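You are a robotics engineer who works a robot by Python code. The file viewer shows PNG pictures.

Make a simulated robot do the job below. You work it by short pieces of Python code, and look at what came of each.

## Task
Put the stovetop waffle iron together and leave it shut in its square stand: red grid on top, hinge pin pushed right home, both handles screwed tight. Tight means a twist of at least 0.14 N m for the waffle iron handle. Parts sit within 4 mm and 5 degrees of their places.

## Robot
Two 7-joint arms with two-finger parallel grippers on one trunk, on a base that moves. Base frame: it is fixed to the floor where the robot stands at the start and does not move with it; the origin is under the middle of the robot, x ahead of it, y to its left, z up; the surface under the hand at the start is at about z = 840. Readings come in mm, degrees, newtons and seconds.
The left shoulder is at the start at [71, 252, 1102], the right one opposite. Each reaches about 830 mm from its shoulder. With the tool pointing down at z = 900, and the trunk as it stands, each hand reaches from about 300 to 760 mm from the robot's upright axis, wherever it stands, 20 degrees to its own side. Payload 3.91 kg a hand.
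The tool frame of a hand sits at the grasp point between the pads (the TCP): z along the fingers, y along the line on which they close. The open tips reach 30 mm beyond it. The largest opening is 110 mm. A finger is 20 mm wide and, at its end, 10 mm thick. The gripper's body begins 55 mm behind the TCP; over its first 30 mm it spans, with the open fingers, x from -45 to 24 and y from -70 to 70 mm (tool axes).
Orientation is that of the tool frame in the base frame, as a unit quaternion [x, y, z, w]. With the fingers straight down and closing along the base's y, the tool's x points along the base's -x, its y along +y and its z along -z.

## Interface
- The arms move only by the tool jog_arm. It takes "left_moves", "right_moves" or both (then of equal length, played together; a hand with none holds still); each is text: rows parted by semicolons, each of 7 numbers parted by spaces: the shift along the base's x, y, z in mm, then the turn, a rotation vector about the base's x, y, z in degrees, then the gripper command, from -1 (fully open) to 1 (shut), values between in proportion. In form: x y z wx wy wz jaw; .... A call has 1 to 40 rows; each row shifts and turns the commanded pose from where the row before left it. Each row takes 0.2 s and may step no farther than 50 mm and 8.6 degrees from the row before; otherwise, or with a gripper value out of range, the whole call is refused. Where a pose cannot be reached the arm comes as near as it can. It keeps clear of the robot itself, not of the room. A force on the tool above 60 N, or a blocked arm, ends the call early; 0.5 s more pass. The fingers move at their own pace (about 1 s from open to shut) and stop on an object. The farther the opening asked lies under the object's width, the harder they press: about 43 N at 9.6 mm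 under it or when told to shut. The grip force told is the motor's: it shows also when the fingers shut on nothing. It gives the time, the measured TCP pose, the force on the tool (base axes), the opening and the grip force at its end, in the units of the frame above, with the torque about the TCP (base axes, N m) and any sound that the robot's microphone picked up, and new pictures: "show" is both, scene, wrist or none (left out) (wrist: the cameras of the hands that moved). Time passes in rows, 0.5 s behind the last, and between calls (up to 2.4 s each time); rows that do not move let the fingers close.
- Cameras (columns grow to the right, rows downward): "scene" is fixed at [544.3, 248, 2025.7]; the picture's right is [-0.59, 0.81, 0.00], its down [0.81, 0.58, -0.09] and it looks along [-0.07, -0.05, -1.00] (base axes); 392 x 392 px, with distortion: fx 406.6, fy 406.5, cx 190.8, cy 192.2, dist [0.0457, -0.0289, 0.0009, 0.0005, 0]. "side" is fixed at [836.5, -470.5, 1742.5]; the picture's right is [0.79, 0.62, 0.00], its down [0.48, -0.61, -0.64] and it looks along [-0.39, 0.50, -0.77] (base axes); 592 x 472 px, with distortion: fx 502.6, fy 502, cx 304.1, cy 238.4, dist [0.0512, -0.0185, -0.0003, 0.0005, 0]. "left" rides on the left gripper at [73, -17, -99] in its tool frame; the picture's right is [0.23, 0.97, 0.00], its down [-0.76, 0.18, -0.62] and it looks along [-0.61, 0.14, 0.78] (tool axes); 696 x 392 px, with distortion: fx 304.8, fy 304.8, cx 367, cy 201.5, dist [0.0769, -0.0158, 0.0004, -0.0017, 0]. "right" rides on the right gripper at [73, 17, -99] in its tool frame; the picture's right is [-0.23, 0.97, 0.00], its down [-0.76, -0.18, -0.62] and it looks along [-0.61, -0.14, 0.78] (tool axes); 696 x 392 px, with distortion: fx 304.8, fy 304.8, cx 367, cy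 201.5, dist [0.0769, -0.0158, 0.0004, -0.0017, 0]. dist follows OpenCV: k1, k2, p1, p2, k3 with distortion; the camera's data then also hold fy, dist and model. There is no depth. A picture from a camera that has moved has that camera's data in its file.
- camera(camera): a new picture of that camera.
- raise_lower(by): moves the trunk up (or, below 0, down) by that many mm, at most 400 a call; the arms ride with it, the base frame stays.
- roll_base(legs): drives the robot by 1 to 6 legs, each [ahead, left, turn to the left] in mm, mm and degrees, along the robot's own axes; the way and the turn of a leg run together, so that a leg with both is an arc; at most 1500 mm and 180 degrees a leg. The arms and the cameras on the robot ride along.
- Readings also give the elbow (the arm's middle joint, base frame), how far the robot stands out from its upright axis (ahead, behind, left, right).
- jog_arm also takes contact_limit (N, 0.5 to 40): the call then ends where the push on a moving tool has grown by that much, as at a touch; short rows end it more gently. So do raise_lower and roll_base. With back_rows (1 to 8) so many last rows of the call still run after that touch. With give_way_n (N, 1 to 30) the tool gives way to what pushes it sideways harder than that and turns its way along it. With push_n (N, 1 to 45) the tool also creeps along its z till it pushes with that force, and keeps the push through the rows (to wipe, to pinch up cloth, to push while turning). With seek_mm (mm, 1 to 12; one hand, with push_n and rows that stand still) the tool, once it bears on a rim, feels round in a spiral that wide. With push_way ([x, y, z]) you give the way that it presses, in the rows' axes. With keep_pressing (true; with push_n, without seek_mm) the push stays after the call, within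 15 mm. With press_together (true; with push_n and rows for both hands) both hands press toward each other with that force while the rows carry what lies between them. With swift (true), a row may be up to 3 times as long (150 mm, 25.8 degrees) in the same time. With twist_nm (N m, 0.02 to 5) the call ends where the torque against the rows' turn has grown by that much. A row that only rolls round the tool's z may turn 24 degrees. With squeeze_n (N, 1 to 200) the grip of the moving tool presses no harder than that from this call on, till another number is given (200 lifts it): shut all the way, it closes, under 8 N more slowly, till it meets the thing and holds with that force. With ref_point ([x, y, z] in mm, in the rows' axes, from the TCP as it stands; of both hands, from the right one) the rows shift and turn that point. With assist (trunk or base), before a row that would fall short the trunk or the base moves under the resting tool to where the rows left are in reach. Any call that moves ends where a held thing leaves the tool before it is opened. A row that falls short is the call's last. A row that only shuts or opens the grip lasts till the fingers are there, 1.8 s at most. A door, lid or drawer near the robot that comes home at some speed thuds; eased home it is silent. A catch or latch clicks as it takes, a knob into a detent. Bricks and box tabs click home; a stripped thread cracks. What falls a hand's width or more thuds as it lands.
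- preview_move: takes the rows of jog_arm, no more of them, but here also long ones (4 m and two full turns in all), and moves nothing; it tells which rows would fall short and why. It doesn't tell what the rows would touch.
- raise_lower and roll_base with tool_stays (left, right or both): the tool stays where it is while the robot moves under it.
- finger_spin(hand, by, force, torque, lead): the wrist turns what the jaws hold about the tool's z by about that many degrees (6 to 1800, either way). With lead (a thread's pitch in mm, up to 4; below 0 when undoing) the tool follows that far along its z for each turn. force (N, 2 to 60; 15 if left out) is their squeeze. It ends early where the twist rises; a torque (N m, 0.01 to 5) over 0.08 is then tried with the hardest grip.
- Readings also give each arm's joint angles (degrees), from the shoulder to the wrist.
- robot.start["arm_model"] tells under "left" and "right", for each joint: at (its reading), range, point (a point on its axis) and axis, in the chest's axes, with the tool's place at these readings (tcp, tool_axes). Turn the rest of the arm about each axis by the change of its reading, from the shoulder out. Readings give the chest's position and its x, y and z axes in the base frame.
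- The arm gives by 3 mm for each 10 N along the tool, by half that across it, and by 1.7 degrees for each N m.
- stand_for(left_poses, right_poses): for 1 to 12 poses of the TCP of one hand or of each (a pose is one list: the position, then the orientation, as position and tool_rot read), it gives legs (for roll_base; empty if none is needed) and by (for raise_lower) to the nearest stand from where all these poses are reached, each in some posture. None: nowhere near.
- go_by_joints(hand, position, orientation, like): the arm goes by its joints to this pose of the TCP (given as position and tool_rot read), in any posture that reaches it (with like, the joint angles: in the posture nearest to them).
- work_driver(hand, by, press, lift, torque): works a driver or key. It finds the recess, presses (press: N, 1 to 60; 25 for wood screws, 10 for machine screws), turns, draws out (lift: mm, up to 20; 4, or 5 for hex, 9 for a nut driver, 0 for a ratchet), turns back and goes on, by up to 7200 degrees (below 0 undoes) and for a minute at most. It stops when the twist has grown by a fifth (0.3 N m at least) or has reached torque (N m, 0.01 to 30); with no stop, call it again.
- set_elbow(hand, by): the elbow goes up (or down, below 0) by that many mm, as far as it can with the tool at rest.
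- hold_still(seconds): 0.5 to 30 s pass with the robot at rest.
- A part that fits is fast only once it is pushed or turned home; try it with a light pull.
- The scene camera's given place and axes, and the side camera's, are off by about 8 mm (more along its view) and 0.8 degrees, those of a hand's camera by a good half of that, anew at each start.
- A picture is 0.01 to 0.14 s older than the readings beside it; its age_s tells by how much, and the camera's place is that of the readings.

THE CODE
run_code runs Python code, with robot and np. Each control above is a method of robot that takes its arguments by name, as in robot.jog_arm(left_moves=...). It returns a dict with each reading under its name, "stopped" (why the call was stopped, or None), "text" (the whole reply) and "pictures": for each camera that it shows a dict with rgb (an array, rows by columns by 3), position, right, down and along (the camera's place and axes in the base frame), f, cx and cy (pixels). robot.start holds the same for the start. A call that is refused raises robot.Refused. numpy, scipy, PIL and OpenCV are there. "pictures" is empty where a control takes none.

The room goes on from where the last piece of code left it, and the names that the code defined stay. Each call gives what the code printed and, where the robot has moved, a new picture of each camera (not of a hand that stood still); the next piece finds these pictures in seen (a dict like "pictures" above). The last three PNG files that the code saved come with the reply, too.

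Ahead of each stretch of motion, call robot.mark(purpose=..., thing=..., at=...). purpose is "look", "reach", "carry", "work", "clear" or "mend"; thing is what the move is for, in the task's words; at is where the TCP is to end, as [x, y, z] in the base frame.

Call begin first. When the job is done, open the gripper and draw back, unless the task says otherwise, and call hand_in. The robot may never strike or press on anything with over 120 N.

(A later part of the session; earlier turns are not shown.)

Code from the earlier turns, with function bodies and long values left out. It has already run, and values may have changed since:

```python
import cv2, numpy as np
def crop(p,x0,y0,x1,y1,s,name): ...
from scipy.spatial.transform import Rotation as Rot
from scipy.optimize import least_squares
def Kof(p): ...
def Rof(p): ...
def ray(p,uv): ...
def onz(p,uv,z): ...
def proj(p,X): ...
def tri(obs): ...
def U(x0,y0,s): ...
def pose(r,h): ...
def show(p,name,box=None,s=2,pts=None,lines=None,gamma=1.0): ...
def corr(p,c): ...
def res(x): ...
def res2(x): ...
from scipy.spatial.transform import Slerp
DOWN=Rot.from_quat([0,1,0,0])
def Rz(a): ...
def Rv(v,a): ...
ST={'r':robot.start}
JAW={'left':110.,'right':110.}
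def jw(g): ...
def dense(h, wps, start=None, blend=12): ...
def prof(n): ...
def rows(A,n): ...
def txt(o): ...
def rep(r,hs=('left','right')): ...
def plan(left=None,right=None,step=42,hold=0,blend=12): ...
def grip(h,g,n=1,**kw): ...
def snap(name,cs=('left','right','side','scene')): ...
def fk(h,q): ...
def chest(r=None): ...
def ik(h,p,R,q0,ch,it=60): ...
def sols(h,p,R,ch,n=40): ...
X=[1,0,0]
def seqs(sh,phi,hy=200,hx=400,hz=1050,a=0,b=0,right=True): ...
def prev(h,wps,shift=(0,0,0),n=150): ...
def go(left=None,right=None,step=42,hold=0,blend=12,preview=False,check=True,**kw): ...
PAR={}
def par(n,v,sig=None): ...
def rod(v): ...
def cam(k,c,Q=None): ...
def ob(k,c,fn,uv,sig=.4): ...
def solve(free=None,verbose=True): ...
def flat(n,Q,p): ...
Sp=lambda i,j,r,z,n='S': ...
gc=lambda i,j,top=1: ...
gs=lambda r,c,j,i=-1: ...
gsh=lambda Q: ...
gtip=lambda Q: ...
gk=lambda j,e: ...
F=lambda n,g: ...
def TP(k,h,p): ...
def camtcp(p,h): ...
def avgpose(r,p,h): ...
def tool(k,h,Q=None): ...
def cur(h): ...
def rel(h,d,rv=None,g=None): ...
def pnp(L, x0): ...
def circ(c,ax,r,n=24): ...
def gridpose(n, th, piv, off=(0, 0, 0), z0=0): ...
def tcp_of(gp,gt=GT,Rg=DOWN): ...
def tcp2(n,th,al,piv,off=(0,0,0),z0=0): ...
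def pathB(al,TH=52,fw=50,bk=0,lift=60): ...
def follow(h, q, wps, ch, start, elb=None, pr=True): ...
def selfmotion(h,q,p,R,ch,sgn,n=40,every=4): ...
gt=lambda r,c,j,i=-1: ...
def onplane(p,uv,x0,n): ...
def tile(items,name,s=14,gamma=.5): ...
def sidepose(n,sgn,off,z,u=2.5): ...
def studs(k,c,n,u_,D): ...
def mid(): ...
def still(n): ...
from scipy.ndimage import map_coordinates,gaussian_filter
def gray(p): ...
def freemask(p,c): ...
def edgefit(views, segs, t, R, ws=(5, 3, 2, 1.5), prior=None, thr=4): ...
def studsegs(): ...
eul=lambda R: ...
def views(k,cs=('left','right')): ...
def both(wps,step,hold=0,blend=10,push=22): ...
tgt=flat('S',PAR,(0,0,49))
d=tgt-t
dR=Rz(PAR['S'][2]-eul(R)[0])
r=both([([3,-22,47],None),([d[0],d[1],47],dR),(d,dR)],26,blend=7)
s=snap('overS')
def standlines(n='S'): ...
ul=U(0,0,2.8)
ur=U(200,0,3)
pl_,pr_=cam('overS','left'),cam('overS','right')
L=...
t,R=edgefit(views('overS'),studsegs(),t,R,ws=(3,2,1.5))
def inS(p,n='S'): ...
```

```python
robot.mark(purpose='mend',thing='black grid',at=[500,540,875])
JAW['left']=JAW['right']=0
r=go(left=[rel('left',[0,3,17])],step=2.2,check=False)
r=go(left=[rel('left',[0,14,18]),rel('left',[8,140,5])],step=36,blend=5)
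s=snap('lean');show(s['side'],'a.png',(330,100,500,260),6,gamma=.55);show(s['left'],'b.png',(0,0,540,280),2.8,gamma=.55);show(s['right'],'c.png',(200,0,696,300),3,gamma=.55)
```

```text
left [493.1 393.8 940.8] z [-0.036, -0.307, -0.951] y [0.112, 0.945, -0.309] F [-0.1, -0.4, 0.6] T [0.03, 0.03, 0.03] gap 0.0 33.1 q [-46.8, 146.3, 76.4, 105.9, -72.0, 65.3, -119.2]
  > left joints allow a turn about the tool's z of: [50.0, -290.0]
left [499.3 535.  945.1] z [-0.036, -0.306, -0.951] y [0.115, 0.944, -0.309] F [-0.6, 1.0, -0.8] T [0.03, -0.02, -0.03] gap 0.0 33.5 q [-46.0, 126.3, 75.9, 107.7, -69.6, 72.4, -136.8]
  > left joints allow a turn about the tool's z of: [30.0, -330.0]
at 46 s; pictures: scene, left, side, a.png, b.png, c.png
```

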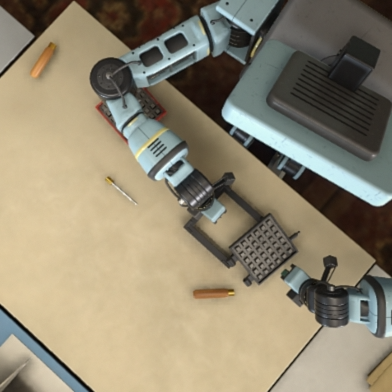

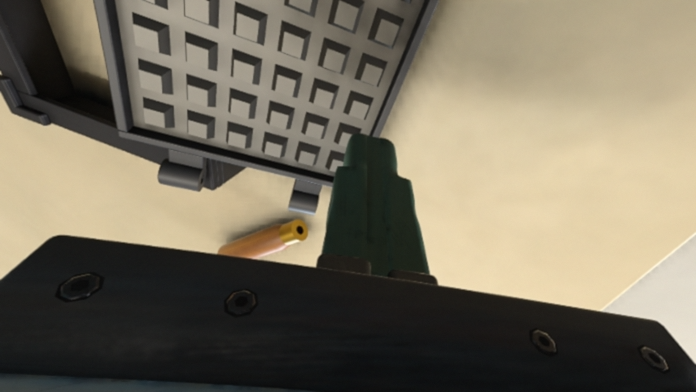

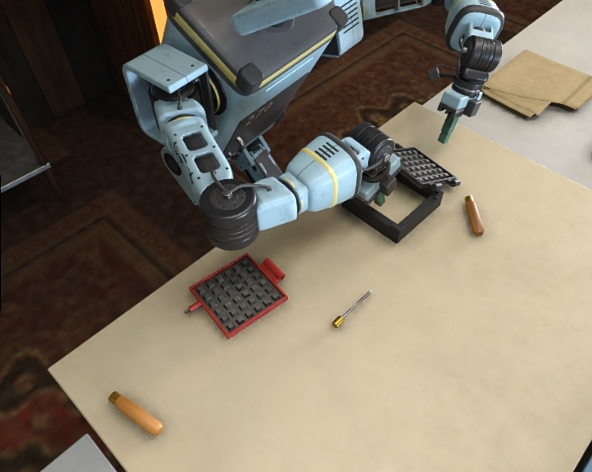

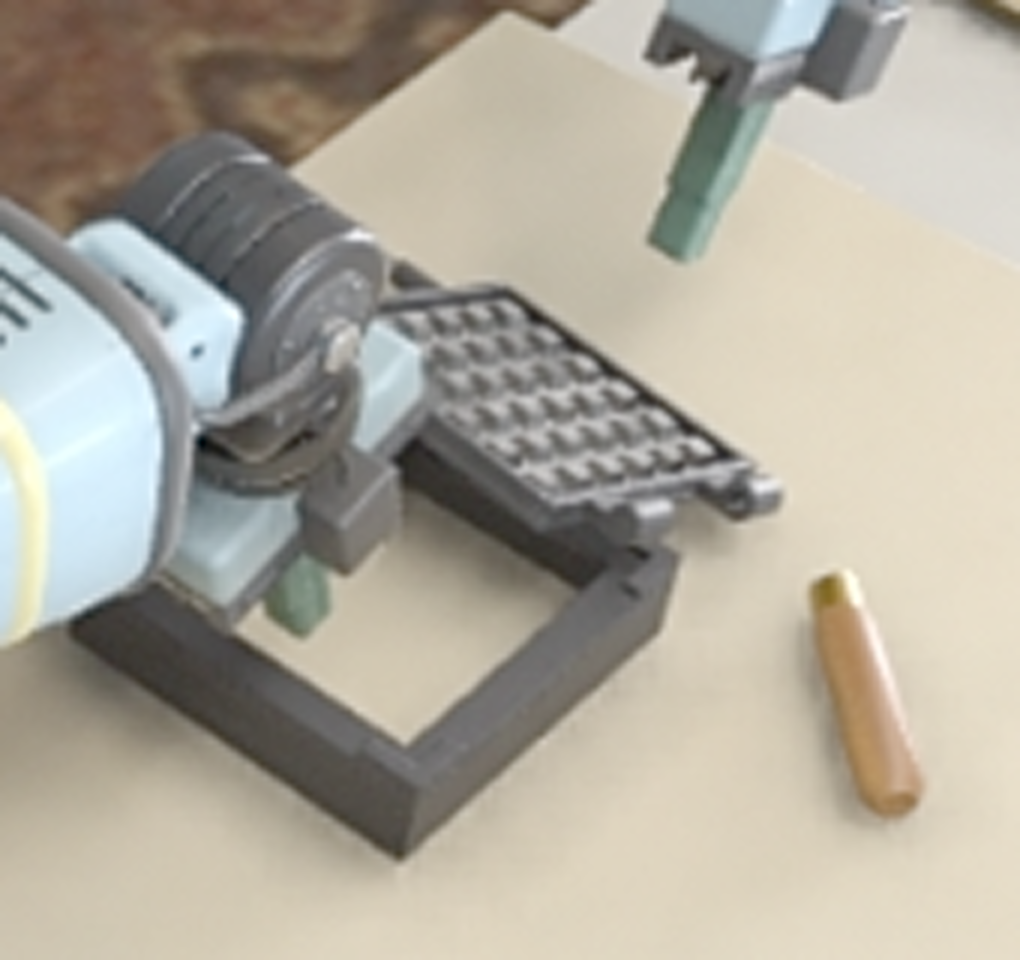

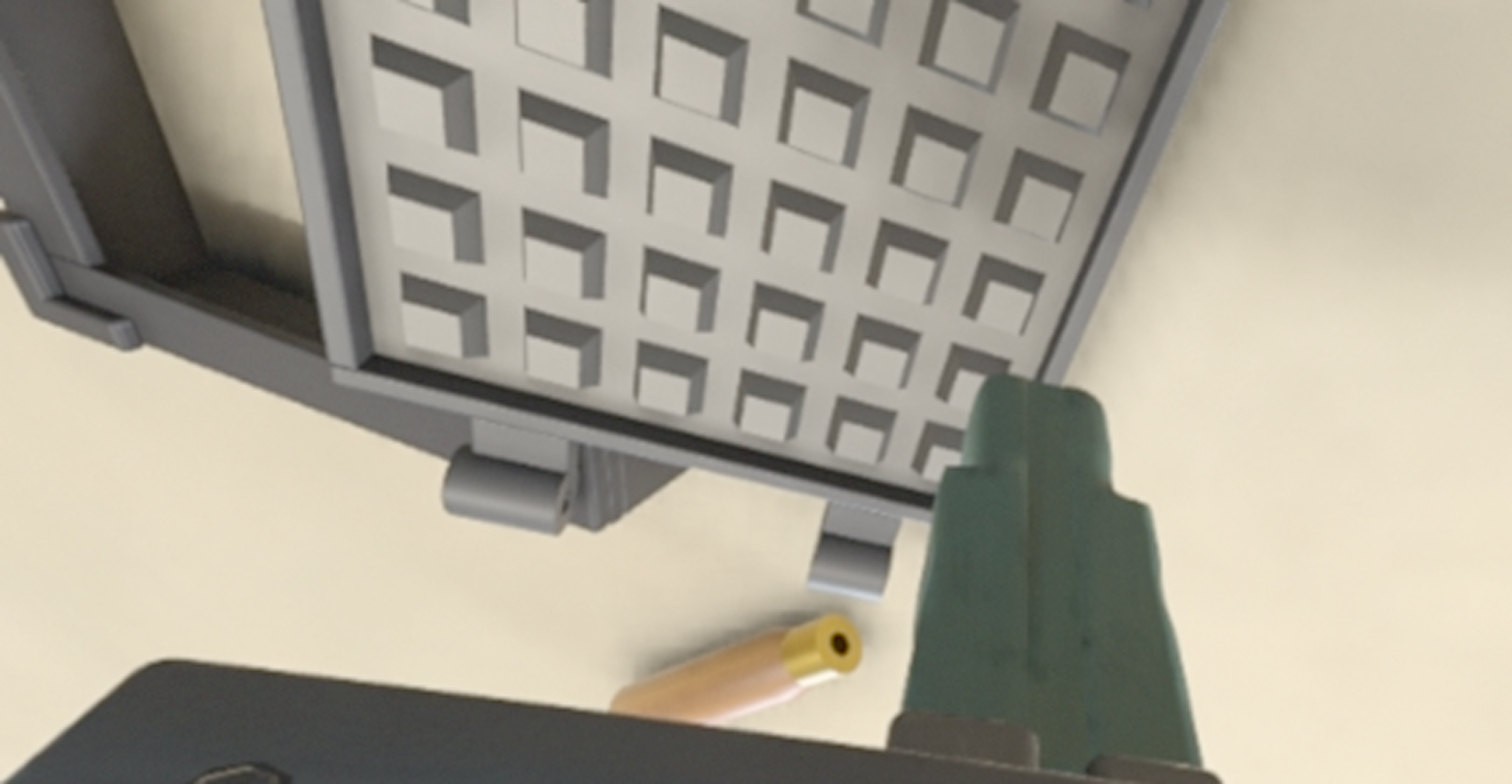

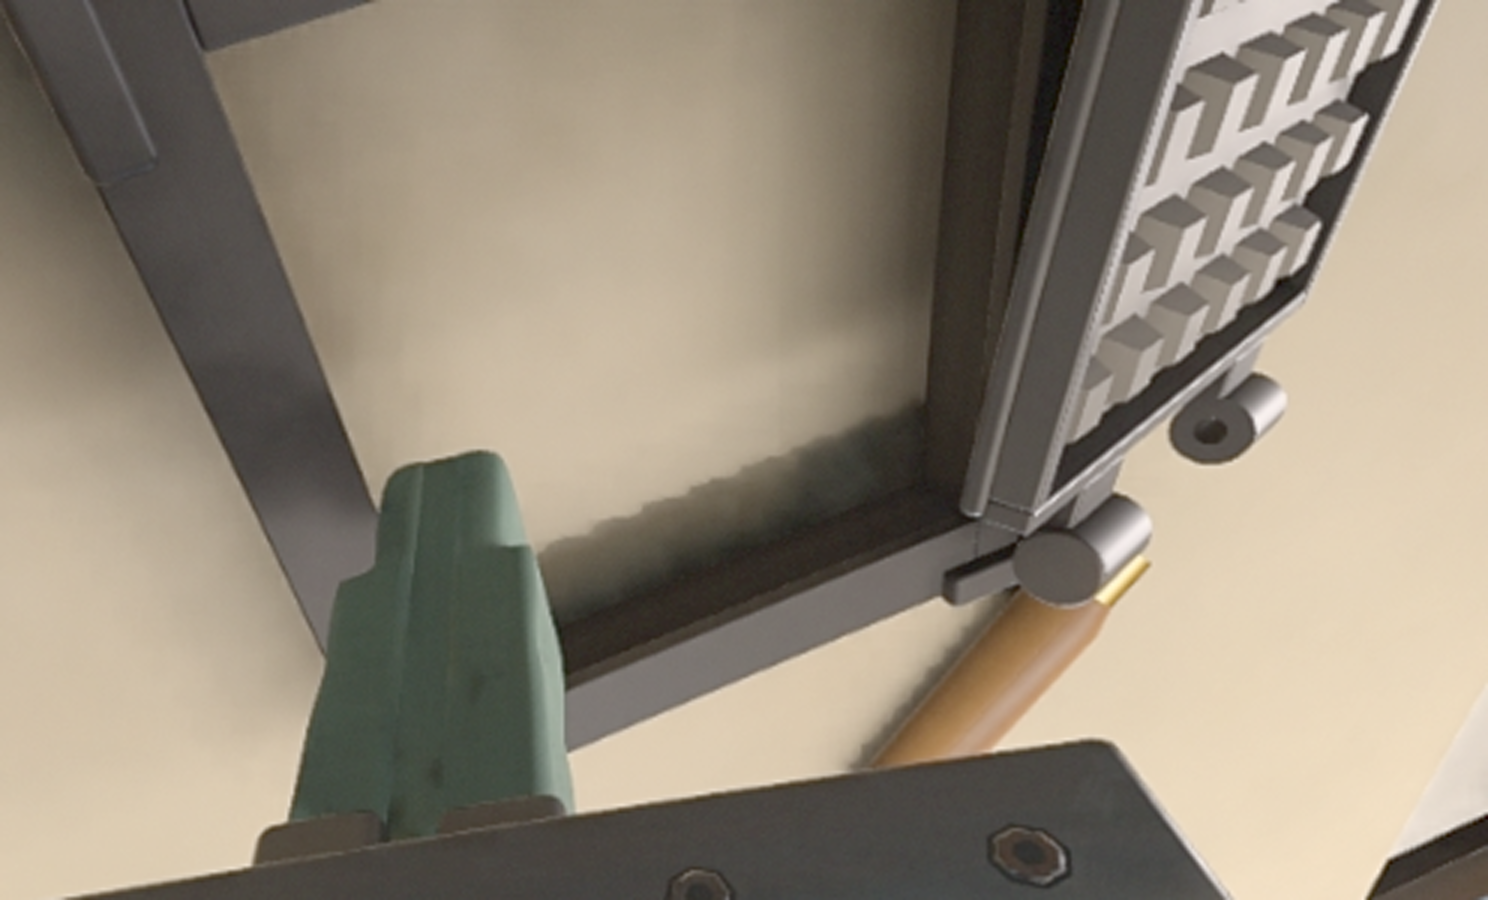

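```python
pl_,pr_=cam('lean','left'),cam('lean','right')
L=[(pl_,gs(r_,c_,-1)(PAR),ul(*uv)) for (r_,c_),uv in {(5,0):(401,272),(5,2):(641,340),(5,4):(841,396),(4,0):(387,164),(3,0):(371,35),(3,2):(654,137),(2,2):(661,6),(3,5):(984,254),(2,5):(1018,148),(1,5):(1059,24)}.items()]
L+=[(pr_,gk(1,2)(PAR),ur(1210,431)),(pr_,gk(-1,3)(PAR),ur(1058,568))]
t,R=pnp(L,(t,R));t,R=edgefit(views('lean'),studsegs(),t,R,ws=(3,2,1.5));print(t,eul(R))
for nm,q in dict(com=(2.5,0,6),mm=(-74,-74,0),pm=(74,-74,0),mp=(-74,74,0),pp=(74,74,0),L=(2.5,74,0),R=(2.5,-74,0)).items(): print(nm,inS(t+R@q))
GL=(t.copy(),Rot.from_matrix(R))
def holdpose(G,sgn,tilt,off=0,zc=7.2,u=2.5):
    # the centre of the fingertip's rounded back (radius 4) lies 4 mm off the wall, at height zc
    Rt=G[1]*Rv(X,-tilt*sgn)*DOWN;c=G[0]+G[1].apply([u,sgn*(74.2+4+off),zc])
    return c-Rt.apply([0,-sgn*5.5,26.5]),Rt
for k in ('sq2',):
    t2,R2=edgefit(views(k),studsegs(),np.array([449.67,581.42,852.5]),Rz(-6).as_matrix())
    for h,sgn in (('left',1),('right',-1)):
        tt,RT=tool(k,h);print(h,R2.T@(tt+RT@[0,-sgn*5.5,26.5]-t2))
G1=(flat('S',PAR,(-10,100,51)),Rz(PAR['S'][2]));G2=(flat('S',PAR,(0,0,49)),Rz(PAR['S'][2]));G3=(flat('S',PAR,(0,0,37)),Rz(PAR['S'][2]))
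prev('left',[holdpose(GL,1,7,5,25),holdpose(GL,1,7,-5),holdpose(G1,1,19,-5),holdpose(G2,1,19,-5),holdpose(G3,1,19,-5)])
prev('right',[holdpose(GL,-1,22,5),holdpose(GL,-1,22,-5),holdpose(G1,-1,14,-5),holdpose(G2,-1,14,-5),holdpose(G3,-1,14,-5)])
p_,R_=holdpose(GL,1,7,2);print([inS(p_+R_.apply([i,10,30])) for i in (-10,10)])
```

```text
rms 0.38
  edges [234, 49] median 0.14
[476.07 449.52 868.39] [-14.95  -0.05 -22.67]
com [-18.32 122.28  34.62]
mm [-104.3    63.57   57.53]
pm [42.12 42.04 57.66]
mp [-84.38 198.68   0.49]
pp [ 62.04 177.14   0.62]
L [ -8.69 187.55   0.56]
R [-28.62  52.44  57.6 ]
  edges [298, 311] median 0.3
left [ 2.36 76.74  8.99]
right [  4.26 -76.91   8.53]
left every row is in reach
right every row is in reach
[array([  4.15, 206.11,  -5.89]), array([-15.64, 209.02,  -5.91])]
at 46 s; pictures: scene, side
```

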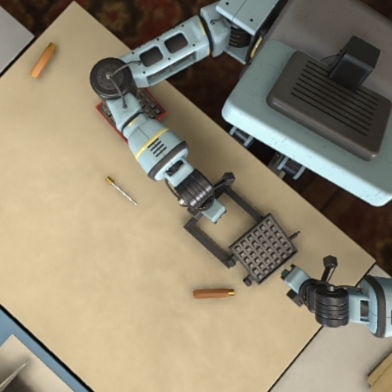

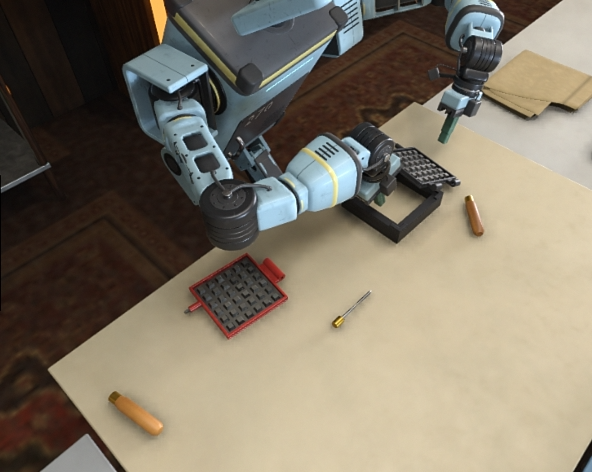

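```python
def holdpose(G,sgn,tilt,off=0,zc=7.2,u=3):
    Rt=G[1]*Rv(X,-tilt*sgn)*DOWN;c=G[0]+G[1].apply([u,sgn*(76.8+off),zc])
    return c-Rt.apply([0,-sgn*5.5,26.5]),Rt
RL=Rz(-14.95)*Rv(X,-11)*DOWN
edge=GL[0]+GL[1].apply([3,74.2,12.7])
pL=edge-RL.apply([0,-11,23]);pL=pL+RL.apply([0,0,1])*(inS(pL+RL.apply([0,8,30]))[2]-.8)/.98
print('L edge from tip',30-RL.inv().apply(edge-pL)[2],'centre in grid',GL[1].inv().apply(pL+RL.apply([0,-5.5,26.5])-GL[0]))
pR,RR=holdpose(GL,-1,22,2.5,6.5)
robot.mark(purpose='mend',thing='black grid',at=list(pL))
r=go(left=[(pL+[0,5,25],RL,0),(pL+[0,0,1.5],RL,0)],right=[(pR+[-3,-18,4],RR,0),(pR,RR,0)],step=24,blend=4)
s=snap('preSq2')
def inhand(k,G0):
    out={}
    for h,sgn in (('left',1),('right',-1)):
        t2,R2=edgefit(views(k,[h]),studsegs(),G0[0],G0[1].as_matrix(),ws=(6,4,2,1.5));tt,RT=tool(k,h);out[h]=R2.T@(tt+RT@[0,-sgn*5.5,26.5]-t2);print(h,'grid',inS(t2),eul(R2),'tip centre',out[h])
    return out
ih=inhand('preSq2',GL)
```

```text
L edge from tip 7.9256900267800106 centre in grid [ 3.   80.48  9.48]
left [503.1 533.8 871.1] z [-0.05, -0.18, -0.982] y [0.252, 0.949, -0.187] F [0.5, 0.0, -0.5] T [0.02, 0.03, 0.02] gap 0.0 33.6 q [-51.3, 131.0, 70.9, 106.2, -78.9, 69.7, -141.3]
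right [457.6 372.6 929.7] z [-0.006, -0.015, -1.0] y [0.258, 0.966, -0.016] F [-0.3, -0.4, -0.6] T [-0.01, -0.07, 0.02] gap 0.2 29.2 q [125.2, 3.7, -93.1, 91.2, 95.8, -88.0, 102.0]
  > left joints allow a turn about the tool's z of: [30.0, -320.0]
  > right joints allow a turn about the tool's z of: [70.0, -270.0]
  edges [194] median 0.25
left grid [-20.63 121.02  29.12] [-15.1    0.36 -22.6 ] tip centre [ 4.17 79.86  9.81]
  edges [295] median 0.23
right grid [-21.15 120.    28.85] [-14.82  -0.15 -22.74] tip centre [  1.36 -80.48   4.09]
at 48 s; pictures: scene, right, left, side
```

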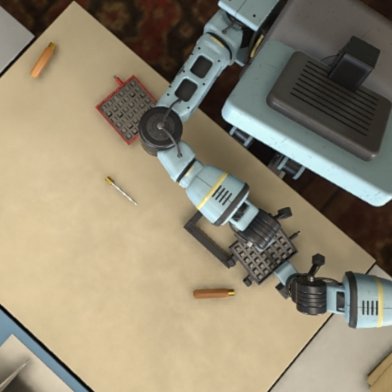

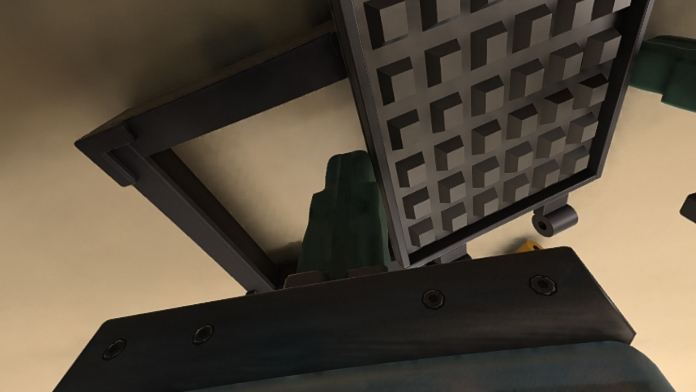

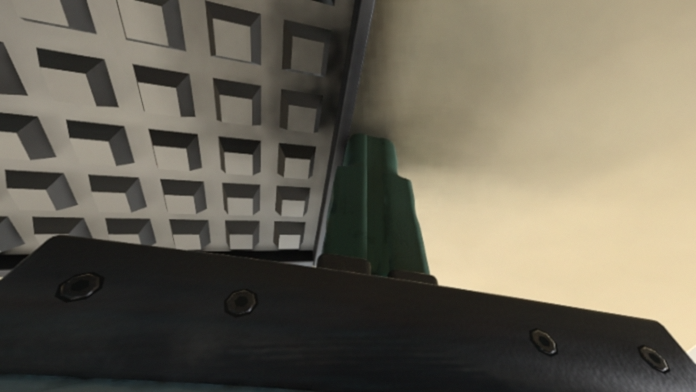

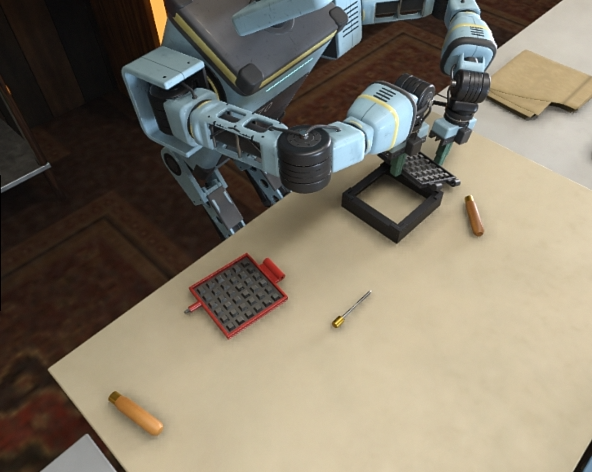

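```python
def press(left,right,step,push=32,hold=0,blend=5):
    O,D=plan(left,right,step,hold,blend);a={h+'_moves':txt(o) for h,o in O.items()}
    pv=robot.preview_move(**a)['text']
    if 'every row' not in pv: raise RuntimeError(pv)
    r=robot.jog_arm(**a,push_n=push,press_together=True);ST['r']=r;rep(r);return r
r=go(left=[rel('left',GL[1].apply([-1,0,0])+[0,0,-.6])],right=[rel('right',GL[1].apply([1.6,3,1.5]))],step=3)
r=robot.jog_arm(left_moves=still(4),right_moves=still(4),push_n=32,press_together=True,ref_point=mid());ST['r']=r;rep(r)
s=snap('sq3');ih=inhand('sq3',GL)
```

```text
left [502.9 534.2 872.3] z [-0.047, -0.181, -0.982] y [0.249, 0.95, -0.187] F [1.9, 3.0, 1.4] T [0.02, -0.05, 0.07] gap 0.0 33.3 q [-51.3, 130.9, 70.8, 106.5, -79.2, 69.6, -141.0]
right [462.  374.6 930.7] z [-0.006, -0.015, -1.0] y [0.258, 0.966, -0.016] F [-0.6, -3.2, 0.8] T [-0.05, 0.04, -0.04] gap 0.2 29.8 q [125.3, 3.3, -92.9, 90.1, 95.9, -88.3, 101.5]
  > left joints allow a turn about the tool's z of: [30.0, -320.0]
  > right joints allow a turn about the tool's z of: [70.0, -270.0]
left [504.  533.4 873.4] z [-0.043, -0.16, -0.986] y [0.232, 0.959, -0.165] F [7.5, 29.1, 0.5] T [0.45, -0.12, 0.24] gap 0.0 33.0 q [-50.6, 131.5, 70.3, 106.8, -79.9, 70.1, -139.0]
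right [463.  378.2 930.4] z [-0.014, -0.049, -0.999] y [0.256, 0.965, -0.051] F [-8.9, -28.9, 14.3] T [-0.57, 0.19, 0.12] gap 0.2 29.2 q [125.2, 1.6, -93.3, 87.6, 96.4, -90.1, 100.4]
  edges [50] median 0.27
left grid [-18.2  122.82  28.22] [-13.87   1.03 -19.27] tip centre [ 4.53 77.66  6.43]
  edges [293] median 0.22
right grid [-18.54 123.27  28.74] [-13.67  -0.25 -22.32] tip centre [  1.97 -79.29   5.8 ]
at 50 s; pictures: scene, right, side
```

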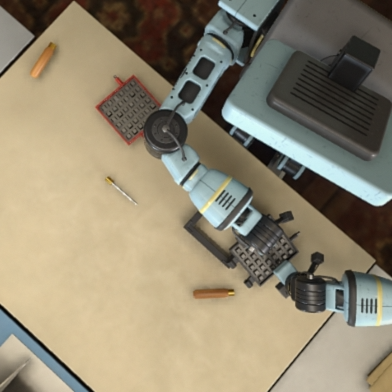

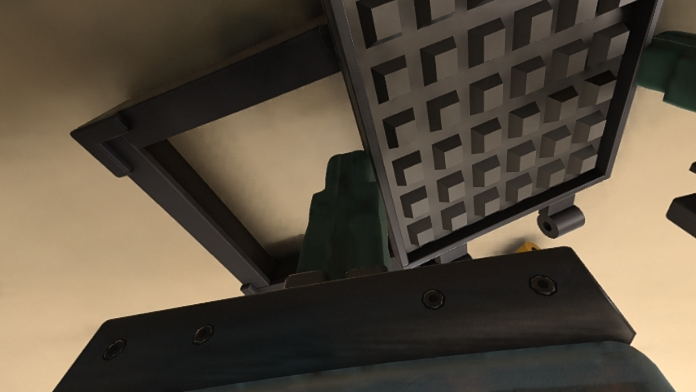

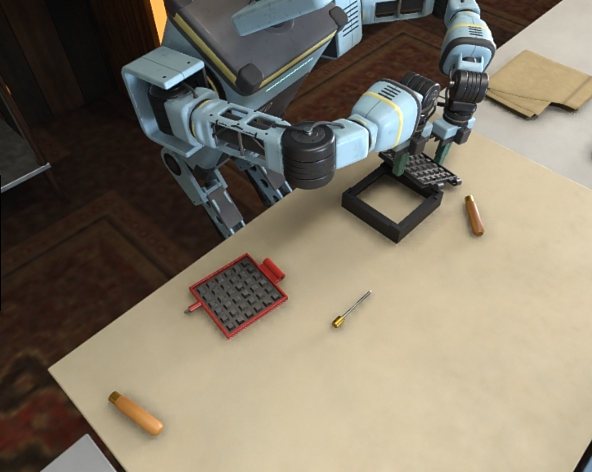

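```python
s=snap('sq4');G4=(flat('S',PAR,(-18.5,123.3,28.7)),Rot.from_euler('ZYX',[-13.7,0,-22.4],degrees=True));ih=inhand('sq4',G4)
show(s['left'],'a.png',(200,40,500,280),4,gamma=.55);show(s['right'],'b.png',(560,0,696,130),8,gamma=.5)
```

```text
edges [196] median 0.3
left grid [-17.32 123.64  29.17] [-13.81   0.19 -22.17] tip centre [ 3.55 76.75  9.07]
  edges [293] median 0.2
right grid [-18.55 123.26  28.75] [-13.67  -0.25 -22.32] tip centre [  1.98 -79.29   5.8 ]
at 50 s; pictures: a.png, b.png
```

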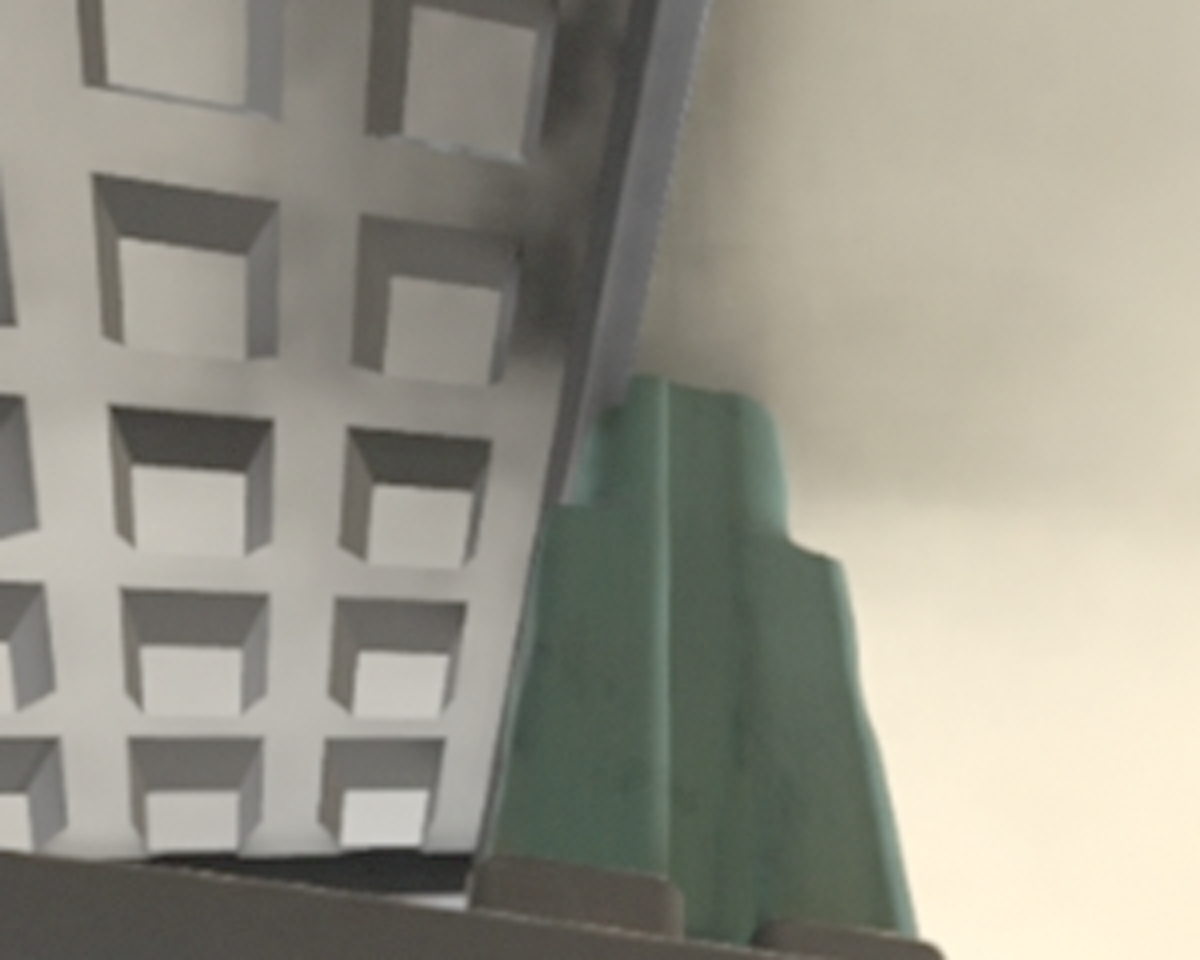

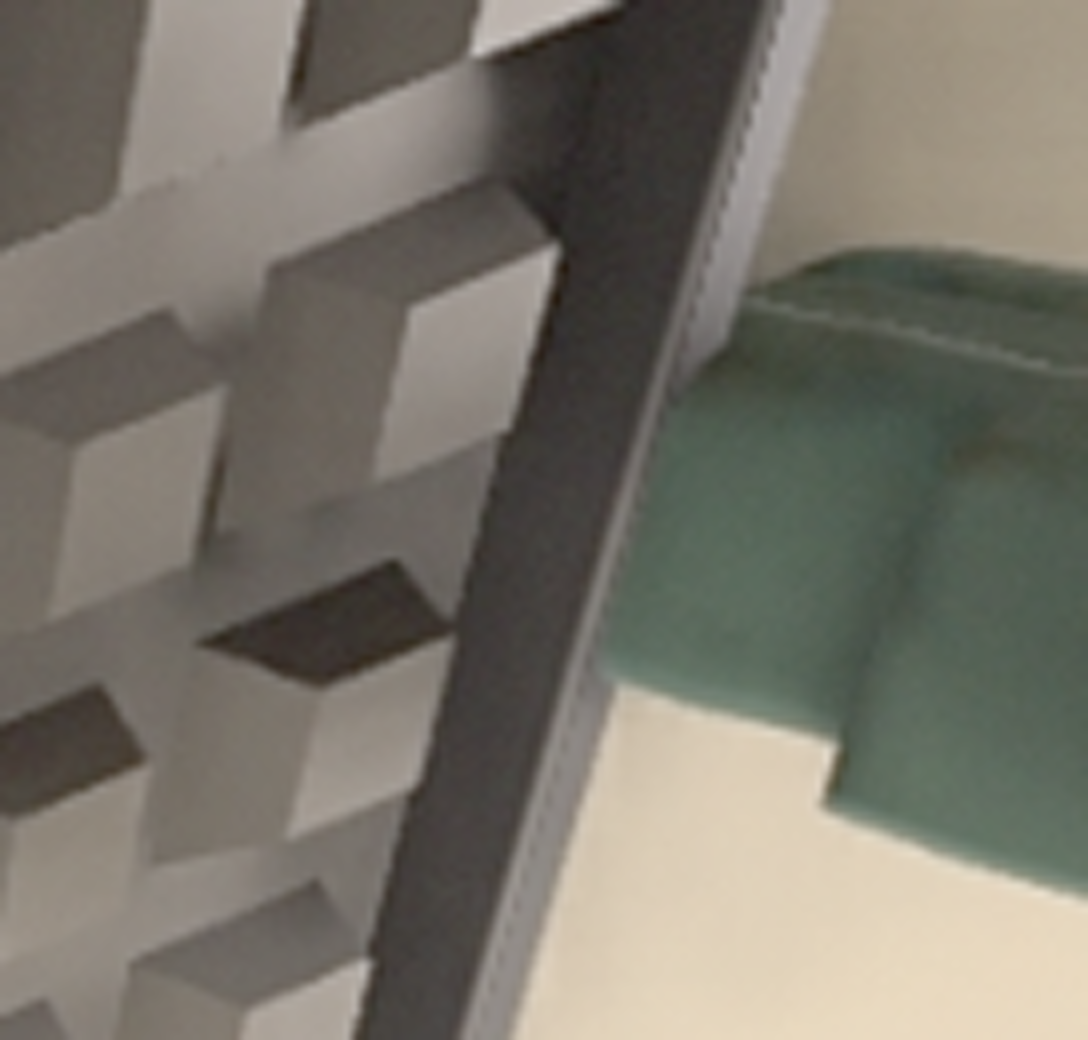

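```python
def hp(G,h,tilt,c):
    sgn=1 if h=='left' else -1;Rt=G[1]*Rv(X,-tilt*sgn)*DOWN
    return G[0]+G[1].apply(c)-Rt.apply([0,-sgn*5.5,26.5]),Rt,0
def GS(u,v,z,yaw=0,roll=0): return flat('S',PAR,(u,v,z)),Rot.from_euler('ZYX',[PAR['S'][2]+yaw,0,roll],degrees=True)
def press2(Gs,tl,tr,cl,cr,n,push):
    # both hands get the same timing: they are interpolated through the same grid poses
    a={};s=prof(n)*len(Gs)
    for h,tt,cc in (('left',tl,cl),('right',tr,cr)):
        W_=[cur(h)]+[hp(G,h,t_,c_)[:2] for G,t_,c_ in zip(Gs,tt,cc)]
        Pp=np.array([np.interp(s,range(len(W_)),[w[0][j] for w in W_]) for j in range(3)]).T;Rr=Slerp(range(len(W_)),Rot.concatenate([w[1] for w in W_]))(np.clip(s,0,len(Gs)))
        a[h+'_moves']=txt([list(Pp[i+1]-Pp[i])+list(np.degrees((Rr[i+1]*Rr[i].inv()).as_rotvec()))+[1] for i in range(n)])
    pv=robot.preview_move(**a)['text']
    if 'every row' not in pv: raise RuntimeError(pv)
    r=robot.jog_arm(**a,push_n=push,press_together=True);ST['r']=r;rep(r);return r
Gs=[GS(-17,119,44,-6,-13),GS(-13,98,53,-4,-2),GS(-8,66,53,-2,0)]
r=press2(Gs,[-1,13,16],[18,15,14],[(3.5,77.2,8.3),(3.5,77.6,7.3),(3.5,77.7,7.1)],[(2,-79.3,5.9),(2,-79.2,6.1),(2,-79.2,6.2)],12,28)
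s=snap('sq5');ih=inhand('sq5',GS(-8,66,50,-2,0))
```

```text
left [498.7 482.5 925.7] z [-0.037, -0.265, -0.963] y [0.15, 0.952, -0.268] F [5.6, 25.6, 0.1] T [0.71, -0.03, 0.15] gap 0.0 32.6 q [-46.1, 134.6, 73.0, 108.3, -72.6, 68.3, -130.8]
right [471.4 301.6 915.7] z [0.033, 0.24, -0.97] y [0.155, 0.958, 0.243] F [-5.8, -25.9, -4.0] T [-0.71, 0.03, 0.17] gap 0.2 28.8 q [119.0, 23.9, -89.4, 107.0, 89.3, -76.5, 92.2]
  edges [294] median 0.19
left grid [-7.95 64.19 49.65] [-8.28 -0.59  2.9 ] tip centre [ 3.32 79.34  7.7 ]
  edges [306] median 0.26
right grid [-8.37 65.01 49.88] [-8.12 -0.53  2.92] tip centre [  1.92 -79.35   6.54]
at 53 s; pictures: scene, right, left, side
```

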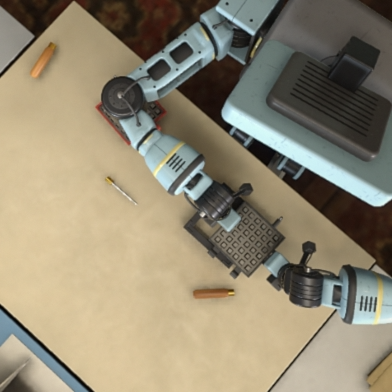

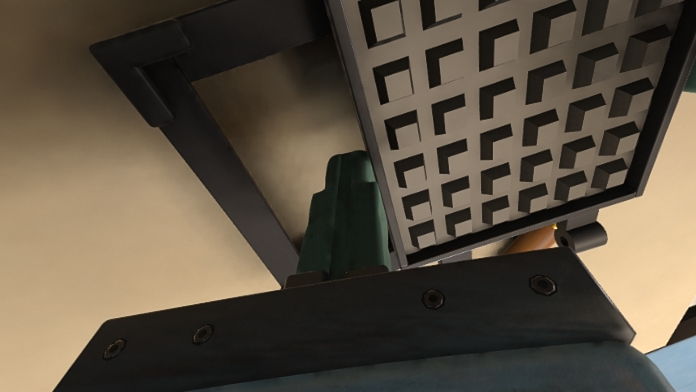

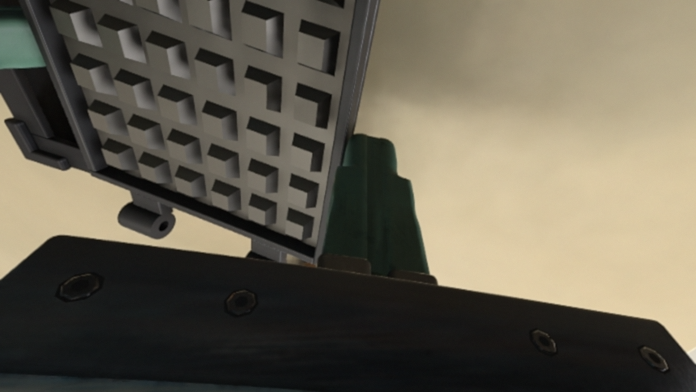

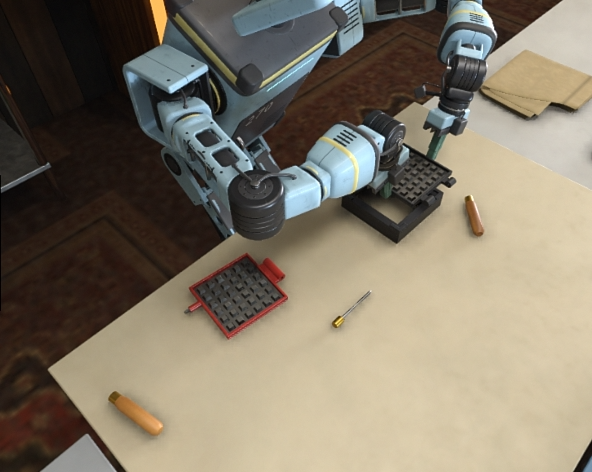

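```python
cl,cr=ih['left'],ih['right']
r=press2([GS(-4,40,50,-.5,.3),GS(0,0,48)],[18,18],[13,13],[cl,cl],[cr,cr],10,26)
s=snap('sq6');ih=inhand('sq6',GS(0,0,48))
show(cam('sq6','left'),'a.png',(0,0,540,280),2.8,gamma=.55,lines=standlines());show(cam('sq6','right'),'b.png',(200,0,696,300),3,gamma=.55,lines=standlines())
```

```text
left [495.4 419.9 917.5] z [-0.037, -0.308, -0.951] y [0.115, 0.944, -0.311] F [4.2, 22.2, -4.0] T [0.62, -0.17, 0.13] gap 0.0 33.3 q [-46.9, 143.0, 72.5, 106.8, -72.5, 62.6, -122.9]
right [475.7 238.  919.4] z [0.025, 0.239, -0.971] y [0.11, 0.964, 0.241] F [-3.2, -21.9, -2.8] T [-0.61, 0.16, 0.05] gap 0.2 29.5 q [118.2, 34.5, -87.7, 111.6, 91.2, -78.2, 83.4]
  edges [293] median 0.19
left grid [-0.89 -0.25 47.85] [-6.35 -0.46 -1.27] tip centre [ 3.33 79.27  7.86]
  edges [311] median 0.24
right grid [-0.4   1.25 47.61] [-6.21 -0.5  -1.19] tip centre [  1.94 -79.73   6.3 ]
at 55 s; pictures: scene, right, left, side, a.png, b.png
```

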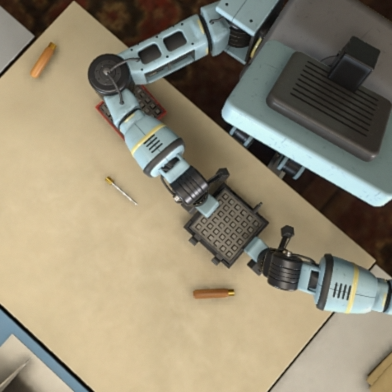

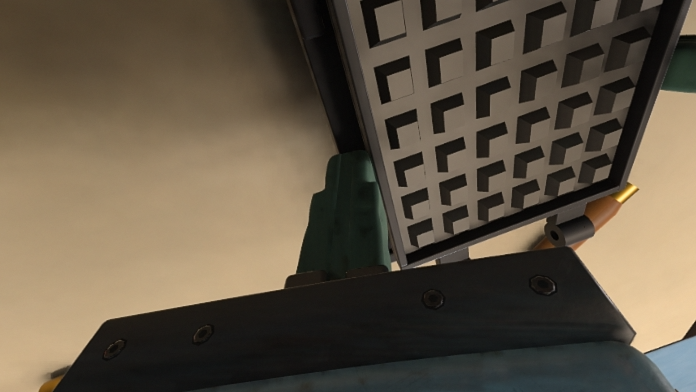

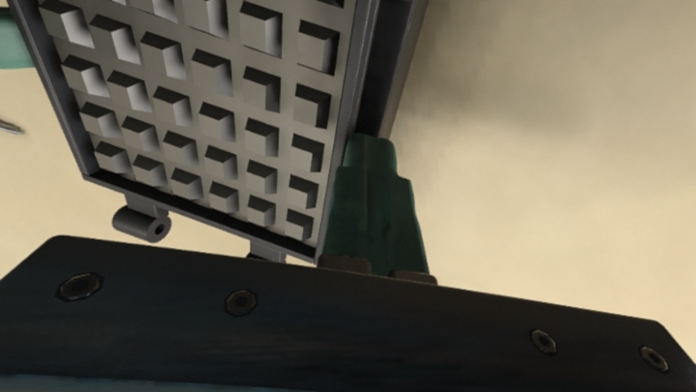

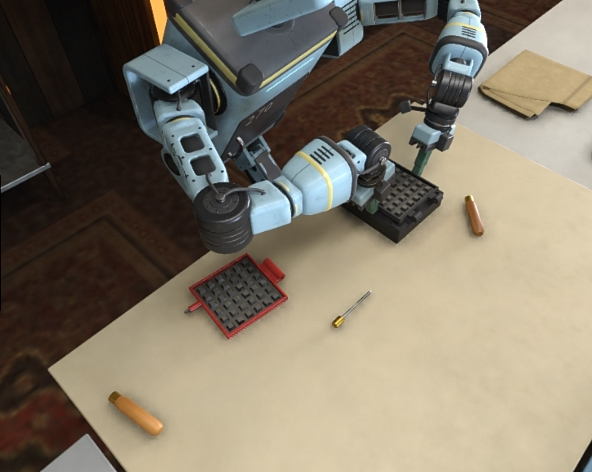

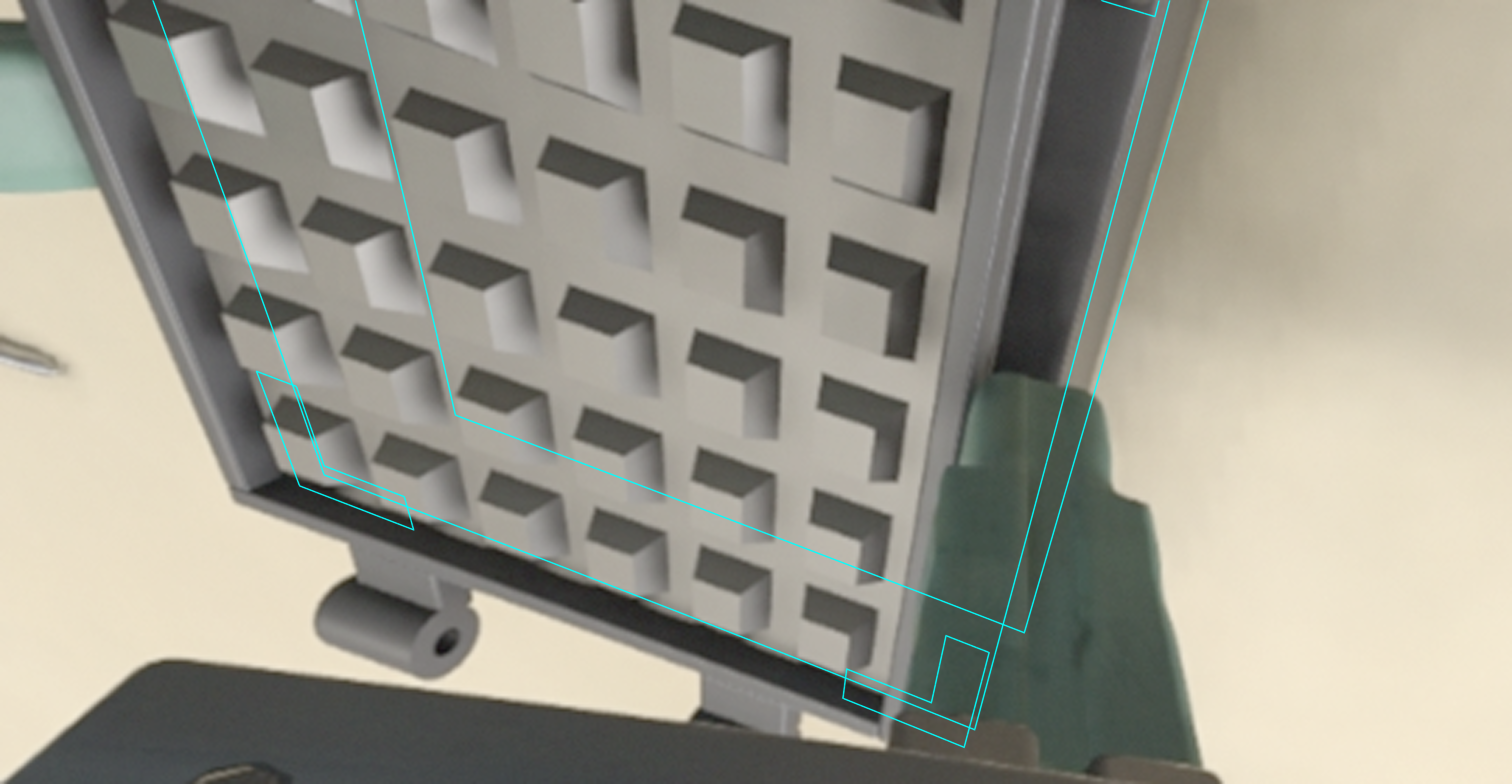

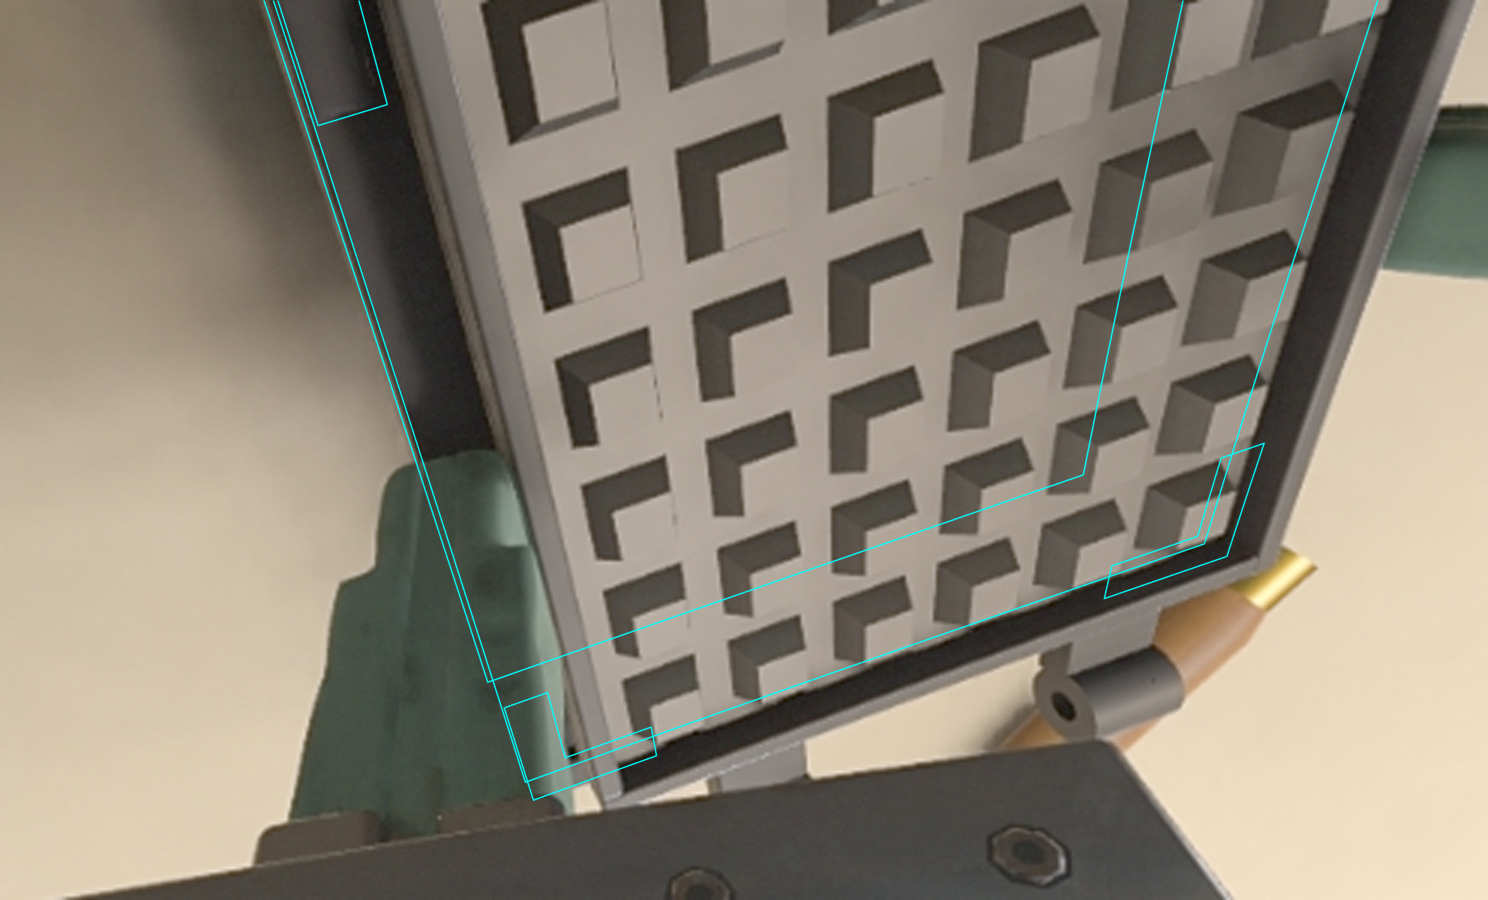

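```python
uu=Rz(PAR['S'][2]).apply([1,0,0]);vv=Rz(PAR['S'][2]).apply([0,1,0]);zz=np.array([0,0,1.])
dl=1.0*uu-.9*vv;dr=.2*uu-.9*vv
r=press([rel('left',dl-1.5*zz,[0,0,-.3]),rel('left',dl-8.7*zz,[0,0,-.3])],[rel('right',dr-4.5*zz,[0,0,-.3]),rel('right',dr-11.8*zz,[0,0,-.3])],2.5,push=24,blend=1,hold=1)
s=snap('sq7');ih=inhand('sq7',GS(0,0,37.5))
show(s['side'],'a.png',(330,120,470,260),7,gamma=.5);show(s['right'],'b.png',(200,0,696,300),3,gamma=.45)
```

```text
left [496.8 418.7 911.1] z [-0.04, -0.308, -0.95] y [0.113, 0.944, -0.311] F [4.8, 23.4, 2.4] T [0.63, 0.02, 0.16] gap 0.0 32.6 q [-47.5, 143.3, 72.0, 106.4, -72.9, 61.9, -123.1]
right [475.8 235.8 909.7] z [0.026, 0.229, -0.973] y [0.116, 0.966, 0.231] F [-3.6, -24.0, 1.2] T [-0.65, 0.25, 0.13] gap 0.2 29.4 q [117.3, 34.3, -88.3, 111.4, 89.9, -77.8, 83.7]
  edges [293] median 0.19
left grid [ 0.52 -0.32 40.68] [-6.28  0.08 -0.08] tip centre [ 3.35 79.18  7.71]
  edges [307] median 0.23
right grid [ 0.32 -0.72 39.15] [-6.31  0.06 -0.03] tip centre [  1.86 -79.53   6.54]
at 57 s; pictures: scene, right, left, side, a.png, b.png
```

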